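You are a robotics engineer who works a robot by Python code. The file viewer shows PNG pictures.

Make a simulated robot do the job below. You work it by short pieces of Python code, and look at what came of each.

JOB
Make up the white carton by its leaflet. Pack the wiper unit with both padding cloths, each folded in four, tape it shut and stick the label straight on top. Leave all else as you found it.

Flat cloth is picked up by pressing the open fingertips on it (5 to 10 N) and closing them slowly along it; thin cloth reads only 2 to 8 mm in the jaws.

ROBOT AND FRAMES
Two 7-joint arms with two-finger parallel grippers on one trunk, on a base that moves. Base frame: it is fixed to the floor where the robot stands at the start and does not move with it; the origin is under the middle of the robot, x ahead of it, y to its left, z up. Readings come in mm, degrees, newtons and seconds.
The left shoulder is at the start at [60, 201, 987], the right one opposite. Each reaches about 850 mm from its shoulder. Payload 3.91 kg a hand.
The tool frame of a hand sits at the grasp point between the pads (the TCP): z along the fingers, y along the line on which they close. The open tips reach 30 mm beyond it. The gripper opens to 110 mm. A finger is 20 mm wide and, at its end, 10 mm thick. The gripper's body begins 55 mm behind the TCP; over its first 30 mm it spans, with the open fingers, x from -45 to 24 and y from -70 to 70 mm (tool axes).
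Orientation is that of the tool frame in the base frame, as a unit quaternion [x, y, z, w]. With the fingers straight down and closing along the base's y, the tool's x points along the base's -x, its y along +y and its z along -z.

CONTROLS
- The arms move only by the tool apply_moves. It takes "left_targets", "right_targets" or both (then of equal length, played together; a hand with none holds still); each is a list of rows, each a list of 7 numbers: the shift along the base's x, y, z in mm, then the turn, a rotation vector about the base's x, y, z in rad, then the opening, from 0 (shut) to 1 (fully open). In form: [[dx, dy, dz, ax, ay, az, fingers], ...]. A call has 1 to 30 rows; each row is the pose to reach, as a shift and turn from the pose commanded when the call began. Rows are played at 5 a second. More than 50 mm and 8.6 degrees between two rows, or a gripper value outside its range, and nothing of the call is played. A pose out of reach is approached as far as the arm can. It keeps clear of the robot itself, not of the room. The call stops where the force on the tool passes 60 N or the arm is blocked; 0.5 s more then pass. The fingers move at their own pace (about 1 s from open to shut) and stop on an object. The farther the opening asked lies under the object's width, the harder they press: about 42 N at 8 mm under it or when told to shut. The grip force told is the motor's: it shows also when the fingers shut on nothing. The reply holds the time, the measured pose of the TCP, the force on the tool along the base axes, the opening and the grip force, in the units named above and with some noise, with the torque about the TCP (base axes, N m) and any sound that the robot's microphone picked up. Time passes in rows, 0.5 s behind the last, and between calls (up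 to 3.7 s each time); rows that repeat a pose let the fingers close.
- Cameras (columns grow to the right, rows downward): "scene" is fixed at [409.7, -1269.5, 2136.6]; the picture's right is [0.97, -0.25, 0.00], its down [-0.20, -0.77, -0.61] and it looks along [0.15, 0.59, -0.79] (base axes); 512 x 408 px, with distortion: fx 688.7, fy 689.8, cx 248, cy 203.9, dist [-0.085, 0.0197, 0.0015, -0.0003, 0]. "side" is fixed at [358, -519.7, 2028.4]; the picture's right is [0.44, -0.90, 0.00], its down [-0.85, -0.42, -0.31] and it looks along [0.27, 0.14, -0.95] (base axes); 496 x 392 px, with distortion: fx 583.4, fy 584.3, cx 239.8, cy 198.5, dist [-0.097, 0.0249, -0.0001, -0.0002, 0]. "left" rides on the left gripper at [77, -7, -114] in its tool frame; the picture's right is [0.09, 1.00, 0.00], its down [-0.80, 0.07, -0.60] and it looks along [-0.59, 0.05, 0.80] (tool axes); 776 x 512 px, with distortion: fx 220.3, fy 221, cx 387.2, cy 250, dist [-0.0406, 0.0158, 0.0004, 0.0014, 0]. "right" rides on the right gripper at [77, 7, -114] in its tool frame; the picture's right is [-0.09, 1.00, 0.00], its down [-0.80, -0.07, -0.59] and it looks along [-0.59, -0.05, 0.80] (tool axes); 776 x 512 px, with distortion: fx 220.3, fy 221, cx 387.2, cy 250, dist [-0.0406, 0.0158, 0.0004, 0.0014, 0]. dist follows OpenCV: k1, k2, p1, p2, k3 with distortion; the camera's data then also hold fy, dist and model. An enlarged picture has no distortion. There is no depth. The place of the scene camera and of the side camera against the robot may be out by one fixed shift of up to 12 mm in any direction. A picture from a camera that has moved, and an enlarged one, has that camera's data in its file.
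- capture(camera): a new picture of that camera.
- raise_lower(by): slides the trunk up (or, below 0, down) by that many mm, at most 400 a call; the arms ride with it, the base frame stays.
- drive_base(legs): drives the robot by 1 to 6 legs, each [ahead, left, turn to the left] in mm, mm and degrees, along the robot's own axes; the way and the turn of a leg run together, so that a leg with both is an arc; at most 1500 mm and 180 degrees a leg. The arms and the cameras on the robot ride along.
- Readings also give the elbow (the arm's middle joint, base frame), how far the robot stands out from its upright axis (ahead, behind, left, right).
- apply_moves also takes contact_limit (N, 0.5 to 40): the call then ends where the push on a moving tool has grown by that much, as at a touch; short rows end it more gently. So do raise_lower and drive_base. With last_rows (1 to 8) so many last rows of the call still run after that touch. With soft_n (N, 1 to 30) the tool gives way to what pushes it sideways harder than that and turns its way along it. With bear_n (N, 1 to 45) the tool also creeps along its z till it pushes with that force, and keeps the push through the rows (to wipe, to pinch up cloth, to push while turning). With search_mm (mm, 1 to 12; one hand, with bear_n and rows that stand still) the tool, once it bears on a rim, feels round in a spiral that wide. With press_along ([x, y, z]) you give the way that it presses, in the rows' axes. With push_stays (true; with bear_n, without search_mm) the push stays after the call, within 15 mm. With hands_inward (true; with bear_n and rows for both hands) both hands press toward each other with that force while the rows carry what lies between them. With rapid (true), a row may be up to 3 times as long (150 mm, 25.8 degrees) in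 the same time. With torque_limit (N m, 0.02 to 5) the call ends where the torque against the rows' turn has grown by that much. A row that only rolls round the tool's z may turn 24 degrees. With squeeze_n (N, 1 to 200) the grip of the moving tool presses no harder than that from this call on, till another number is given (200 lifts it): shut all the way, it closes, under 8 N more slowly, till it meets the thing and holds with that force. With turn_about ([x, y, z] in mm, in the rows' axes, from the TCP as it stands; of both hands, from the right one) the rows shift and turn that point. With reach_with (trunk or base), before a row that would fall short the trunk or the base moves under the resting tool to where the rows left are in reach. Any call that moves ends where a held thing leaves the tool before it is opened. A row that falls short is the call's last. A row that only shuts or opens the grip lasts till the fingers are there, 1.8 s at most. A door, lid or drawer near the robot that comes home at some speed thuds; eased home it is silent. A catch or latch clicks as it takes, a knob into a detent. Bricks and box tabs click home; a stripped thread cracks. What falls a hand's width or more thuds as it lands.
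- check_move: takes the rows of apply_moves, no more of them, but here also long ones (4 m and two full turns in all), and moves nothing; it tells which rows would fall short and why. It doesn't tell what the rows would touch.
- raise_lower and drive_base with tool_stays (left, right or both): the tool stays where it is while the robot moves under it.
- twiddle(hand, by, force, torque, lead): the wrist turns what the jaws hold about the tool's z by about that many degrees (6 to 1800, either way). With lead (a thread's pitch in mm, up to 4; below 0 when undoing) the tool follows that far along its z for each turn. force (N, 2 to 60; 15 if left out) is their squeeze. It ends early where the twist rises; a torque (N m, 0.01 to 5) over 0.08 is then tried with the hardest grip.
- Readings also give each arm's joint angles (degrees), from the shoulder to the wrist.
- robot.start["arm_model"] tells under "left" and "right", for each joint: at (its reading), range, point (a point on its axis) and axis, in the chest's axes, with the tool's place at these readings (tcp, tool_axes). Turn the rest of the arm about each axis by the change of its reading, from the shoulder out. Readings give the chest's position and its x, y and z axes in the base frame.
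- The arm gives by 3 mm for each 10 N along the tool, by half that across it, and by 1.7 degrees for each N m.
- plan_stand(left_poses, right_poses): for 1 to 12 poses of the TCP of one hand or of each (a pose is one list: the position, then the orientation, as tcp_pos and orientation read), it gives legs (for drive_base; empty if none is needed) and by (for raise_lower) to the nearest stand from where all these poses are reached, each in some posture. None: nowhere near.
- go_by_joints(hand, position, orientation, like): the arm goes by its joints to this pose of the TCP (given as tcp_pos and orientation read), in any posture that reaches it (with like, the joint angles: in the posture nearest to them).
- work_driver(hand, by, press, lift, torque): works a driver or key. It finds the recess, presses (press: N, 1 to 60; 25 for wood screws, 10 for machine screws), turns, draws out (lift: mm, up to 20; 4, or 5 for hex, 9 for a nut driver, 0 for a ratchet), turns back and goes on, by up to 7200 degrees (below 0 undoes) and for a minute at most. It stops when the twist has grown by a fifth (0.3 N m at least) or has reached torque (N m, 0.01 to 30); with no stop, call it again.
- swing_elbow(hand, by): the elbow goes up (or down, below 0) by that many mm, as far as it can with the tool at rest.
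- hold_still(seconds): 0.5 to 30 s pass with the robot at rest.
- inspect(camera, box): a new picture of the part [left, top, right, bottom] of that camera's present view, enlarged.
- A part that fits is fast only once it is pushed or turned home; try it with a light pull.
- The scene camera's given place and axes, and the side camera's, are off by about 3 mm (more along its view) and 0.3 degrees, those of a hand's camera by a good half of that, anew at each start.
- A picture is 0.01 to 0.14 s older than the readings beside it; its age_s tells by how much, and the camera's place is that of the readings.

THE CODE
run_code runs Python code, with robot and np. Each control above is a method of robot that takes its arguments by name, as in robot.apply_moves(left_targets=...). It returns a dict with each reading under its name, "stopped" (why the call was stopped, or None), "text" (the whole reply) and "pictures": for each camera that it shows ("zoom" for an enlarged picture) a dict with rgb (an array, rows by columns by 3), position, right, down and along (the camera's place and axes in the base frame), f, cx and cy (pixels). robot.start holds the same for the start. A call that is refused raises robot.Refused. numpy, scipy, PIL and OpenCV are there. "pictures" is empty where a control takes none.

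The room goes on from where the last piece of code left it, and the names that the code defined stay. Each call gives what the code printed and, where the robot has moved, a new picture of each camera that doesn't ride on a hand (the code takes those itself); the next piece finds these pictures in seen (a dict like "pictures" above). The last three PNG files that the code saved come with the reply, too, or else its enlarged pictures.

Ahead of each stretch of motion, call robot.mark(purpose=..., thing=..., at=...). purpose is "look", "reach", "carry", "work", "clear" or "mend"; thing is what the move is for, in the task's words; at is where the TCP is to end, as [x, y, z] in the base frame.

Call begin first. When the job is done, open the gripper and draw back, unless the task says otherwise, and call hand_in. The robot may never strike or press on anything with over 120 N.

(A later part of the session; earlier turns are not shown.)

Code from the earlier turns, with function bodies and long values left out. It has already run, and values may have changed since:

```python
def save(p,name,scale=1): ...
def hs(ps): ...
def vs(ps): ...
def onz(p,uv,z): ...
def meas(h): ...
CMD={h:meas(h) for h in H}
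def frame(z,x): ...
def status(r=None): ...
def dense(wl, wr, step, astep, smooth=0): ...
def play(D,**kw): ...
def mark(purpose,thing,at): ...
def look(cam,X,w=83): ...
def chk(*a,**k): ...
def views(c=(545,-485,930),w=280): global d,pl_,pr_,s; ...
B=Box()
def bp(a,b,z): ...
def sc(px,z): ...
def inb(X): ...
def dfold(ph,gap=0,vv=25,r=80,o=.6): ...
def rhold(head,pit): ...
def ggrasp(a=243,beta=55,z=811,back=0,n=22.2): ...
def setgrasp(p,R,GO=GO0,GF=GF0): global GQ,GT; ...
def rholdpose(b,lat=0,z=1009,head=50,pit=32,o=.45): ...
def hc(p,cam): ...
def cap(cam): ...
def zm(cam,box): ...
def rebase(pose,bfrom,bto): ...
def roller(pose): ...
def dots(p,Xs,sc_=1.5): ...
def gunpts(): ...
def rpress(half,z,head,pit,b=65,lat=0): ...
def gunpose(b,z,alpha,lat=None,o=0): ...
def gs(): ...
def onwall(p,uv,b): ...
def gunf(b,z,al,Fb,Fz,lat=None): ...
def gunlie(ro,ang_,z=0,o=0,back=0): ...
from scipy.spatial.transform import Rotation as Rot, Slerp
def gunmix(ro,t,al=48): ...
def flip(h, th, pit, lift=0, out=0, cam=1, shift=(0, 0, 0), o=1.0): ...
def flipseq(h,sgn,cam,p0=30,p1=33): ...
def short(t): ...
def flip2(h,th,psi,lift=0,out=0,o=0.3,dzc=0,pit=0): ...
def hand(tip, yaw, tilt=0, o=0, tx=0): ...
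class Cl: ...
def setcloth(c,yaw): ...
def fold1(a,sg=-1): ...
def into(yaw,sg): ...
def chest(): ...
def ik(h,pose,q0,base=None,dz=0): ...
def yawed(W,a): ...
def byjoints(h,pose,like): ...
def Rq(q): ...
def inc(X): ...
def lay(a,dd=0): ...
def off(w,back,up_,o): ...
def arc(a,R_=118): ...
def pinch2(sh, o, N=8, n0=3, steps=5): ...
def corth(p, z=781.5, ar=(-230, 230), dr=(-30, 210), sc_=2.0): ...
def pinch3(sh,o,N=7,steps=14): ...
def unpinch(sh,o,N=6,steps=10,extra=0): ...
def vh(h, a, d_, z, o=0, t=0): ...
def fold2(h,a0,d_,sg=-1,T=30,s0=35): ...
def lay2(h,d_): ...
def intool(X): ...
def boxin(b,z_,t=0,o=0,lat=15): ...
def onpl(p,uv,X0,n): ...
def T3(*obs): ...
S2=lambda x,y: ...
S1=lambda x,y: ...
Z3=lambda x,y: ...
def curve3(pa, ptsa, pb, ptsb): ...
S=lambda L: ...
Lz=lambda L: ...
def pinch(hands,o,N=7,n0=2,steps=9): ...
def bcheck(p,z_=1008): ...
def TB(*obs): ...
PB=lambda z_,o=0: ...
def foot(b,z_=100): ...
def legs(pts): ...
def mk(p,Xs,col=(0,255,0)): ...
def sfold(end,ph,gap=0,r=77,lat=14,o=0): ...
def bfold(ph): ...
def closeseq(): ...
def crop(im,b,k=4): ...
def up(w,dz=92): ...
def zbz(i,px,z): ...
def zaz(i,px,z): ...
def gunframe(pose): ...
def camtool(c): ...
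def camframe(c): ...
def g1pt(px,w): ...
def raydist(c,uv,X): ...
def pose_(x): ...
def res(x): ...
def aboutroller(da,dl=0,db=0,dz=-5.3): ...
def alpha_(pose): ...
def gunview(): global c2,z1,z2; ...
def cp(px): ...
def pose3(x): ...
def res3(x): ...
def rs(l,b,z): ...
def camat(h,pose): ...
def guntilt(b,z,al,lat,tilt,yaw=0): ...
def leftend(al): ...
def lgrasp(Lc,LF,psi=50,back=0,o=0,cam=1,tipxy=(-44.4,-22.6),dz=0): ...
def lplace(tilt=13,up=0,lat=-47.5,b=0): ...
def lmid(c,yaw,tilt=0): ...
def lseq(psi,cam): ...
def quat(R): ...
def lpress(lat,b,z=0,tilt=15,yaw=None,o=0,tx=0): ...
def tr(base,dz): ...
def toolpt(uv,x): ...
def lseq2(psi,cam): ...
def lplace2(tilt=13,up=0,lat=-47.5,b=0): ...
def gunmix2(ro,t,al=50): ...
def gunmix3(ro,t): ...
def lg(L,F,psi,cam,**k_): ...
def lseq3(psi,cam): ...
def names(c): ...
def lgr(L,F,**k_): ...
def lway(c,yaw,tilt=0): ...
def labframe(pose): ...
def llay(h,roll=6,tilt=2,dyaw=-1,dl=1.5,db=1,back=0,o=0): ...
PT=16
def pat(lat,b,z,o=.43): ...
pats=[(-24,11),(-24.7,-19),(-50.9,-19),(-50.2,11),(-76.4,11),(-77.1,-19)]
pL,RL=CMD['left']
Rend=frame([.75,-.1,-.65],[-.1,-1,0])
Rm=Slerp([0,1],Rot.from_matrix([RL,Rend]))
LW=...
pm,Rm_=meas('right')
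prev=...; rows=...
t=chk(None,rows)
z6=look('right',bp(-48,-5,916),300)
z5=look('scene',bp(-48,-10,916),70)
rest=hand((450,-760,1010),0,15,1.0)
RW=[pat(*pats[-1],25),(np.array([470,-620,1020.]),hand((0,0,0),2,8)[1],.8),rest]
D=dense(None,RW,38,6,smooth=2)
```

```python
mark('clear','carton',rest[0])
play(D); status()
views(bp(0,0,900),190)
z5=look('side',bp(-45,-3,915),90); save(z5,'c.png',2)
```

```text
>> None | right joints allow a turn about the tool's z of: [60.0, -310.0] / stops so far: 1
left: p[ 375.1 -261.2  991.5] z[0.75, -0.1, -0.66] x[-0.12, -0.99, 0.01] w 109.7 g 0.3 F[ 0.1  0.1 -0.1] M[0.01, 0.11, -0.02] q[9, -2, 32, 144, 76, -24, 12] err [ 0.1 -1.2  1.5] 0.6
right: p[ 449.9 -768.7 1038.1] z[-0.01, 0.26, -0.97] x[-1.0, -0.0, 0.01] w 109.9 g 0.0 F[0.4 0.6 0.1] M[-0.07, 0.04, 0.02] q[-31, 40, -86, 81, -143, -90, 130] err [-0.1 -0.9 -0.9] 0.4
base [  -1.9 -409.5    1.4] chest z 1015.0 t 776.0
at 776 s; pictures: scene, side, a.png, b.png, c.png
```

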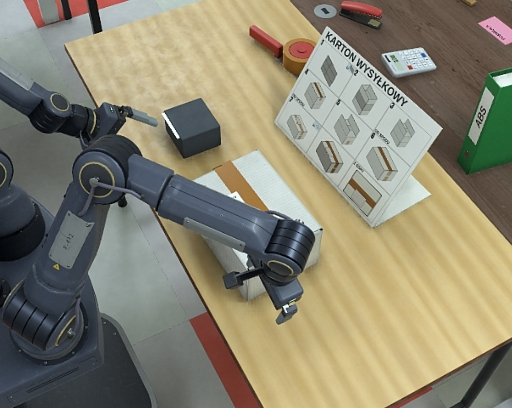

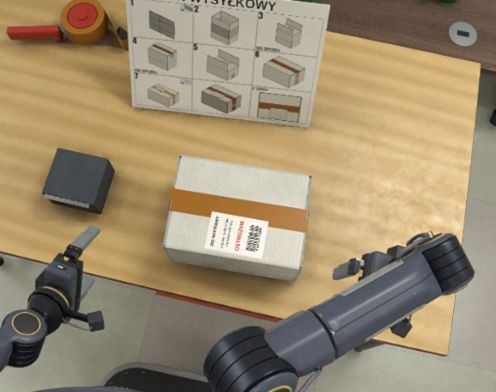

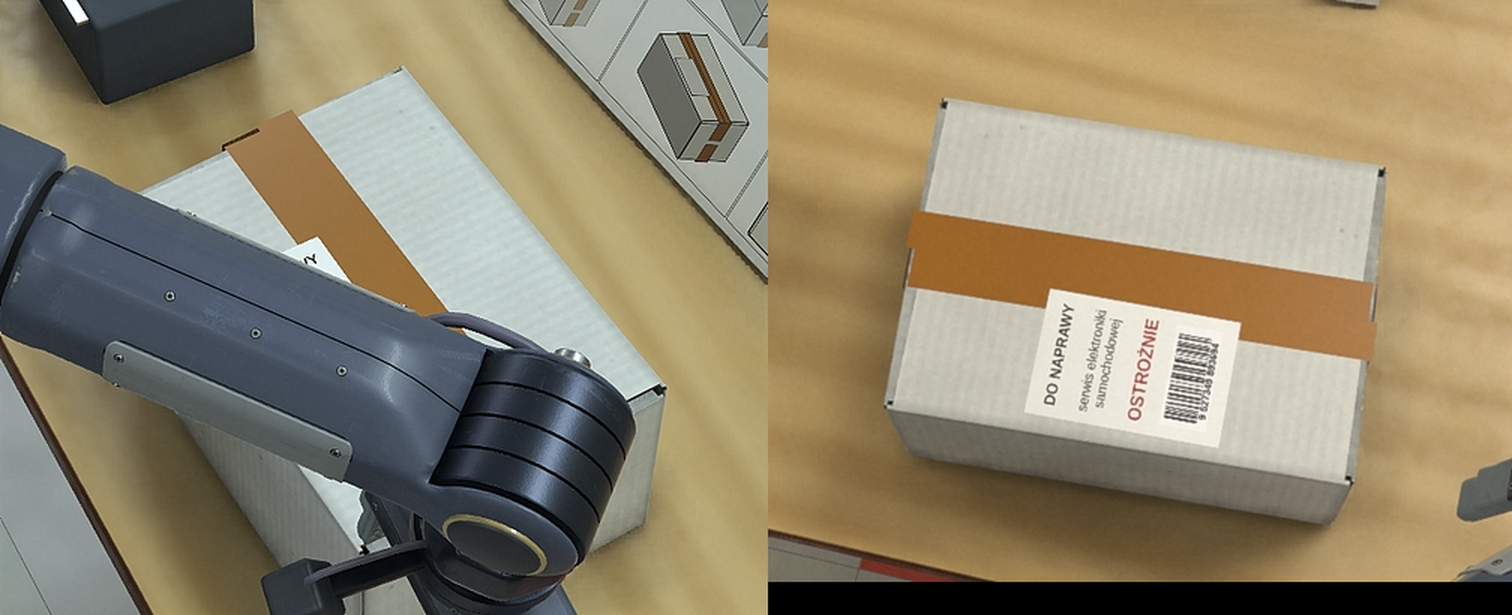

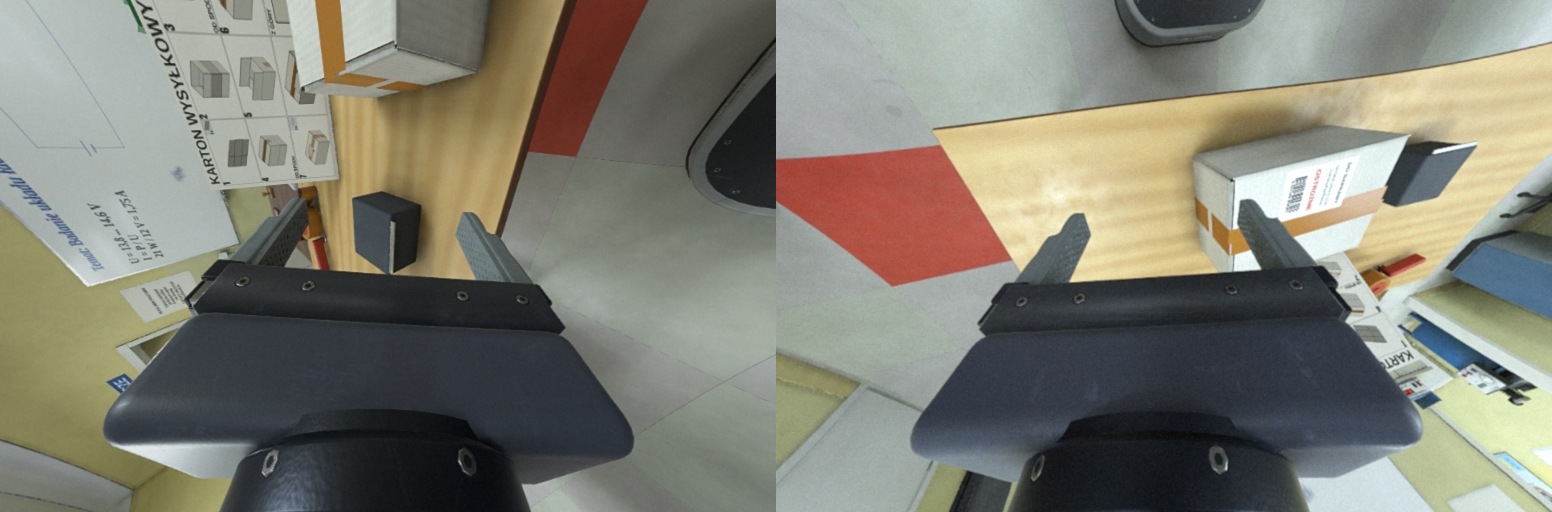

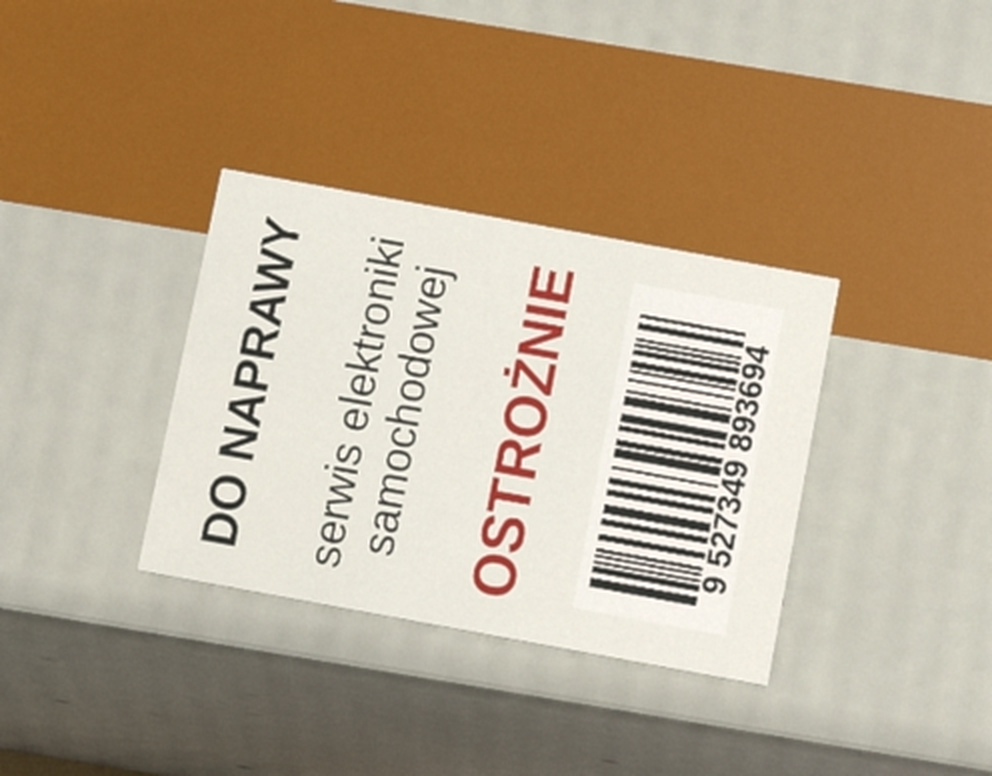

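```python
Pq=[onz(z5,(px[0]/2,px[1]/2),915.5) for px in ((222,168),(839,279),(768,686),(138,569))]
Tq=[onz(z5,(px[0]/2,px[1]/2),915.5) for px in ((0,200),(992,360))]
an=lambda a_,b_: np.degrees(np.arctan2(*(b_-a_)[:2]))
print([inb(X).round(1).tolist() for X in Pq],'label vs tape',an(Pq[1],Pq[0])-an(Tq[1],Tq[0]),an(Pq[2],Pq[3])-an(Tq[1],Tq[0]))
S0=robot.start['pictures']
save(vs([hs([S0['scene']['rgb'],cap('scene')['rgb']]),hs([np.pad(S0['side']['rgb'],((0,0),(0,16),(0,0))),np.pad(cap('side')['rgb'],((0,0),(0,16),(0,0)))])]),'a.png',1.4)
```

```text
[[-11.8, 51.9, 915.5], [-14.8, -61.8, 915.5], [-90.8, -60.1, 915.5], [-87.5, 53.8, 915.5]] label vs tape 1.104769496165694 1.2180748294071773
at 776 s; pictures: a.png
```

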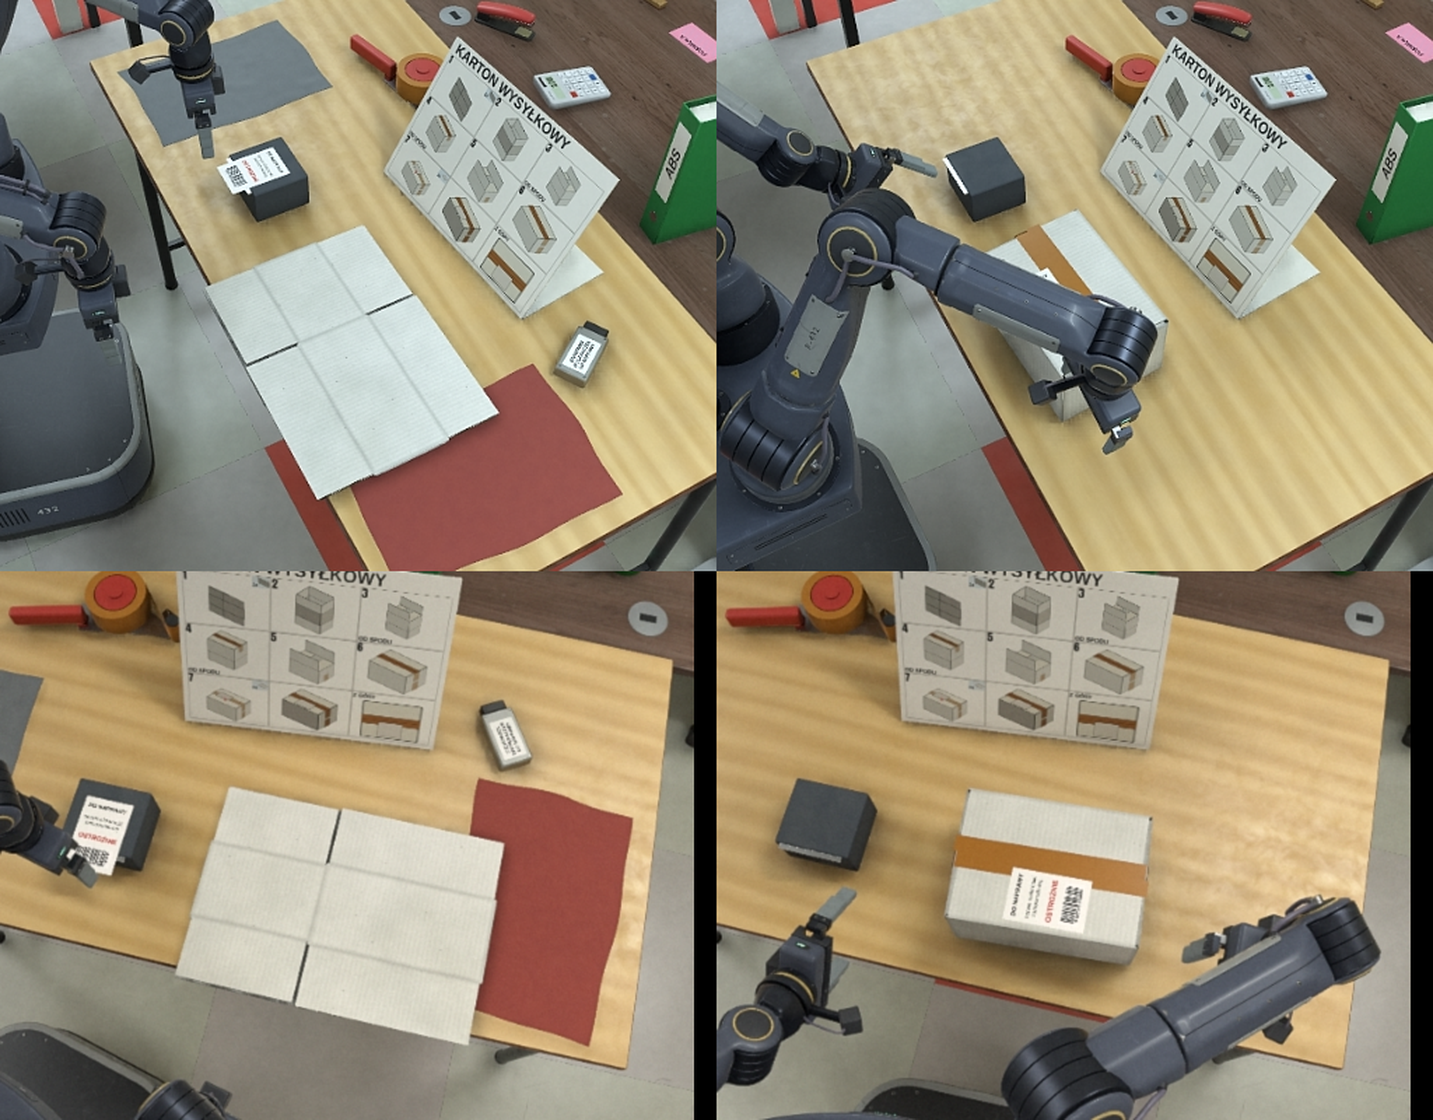

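Request:
hand_in()

```text
Handed in.
```

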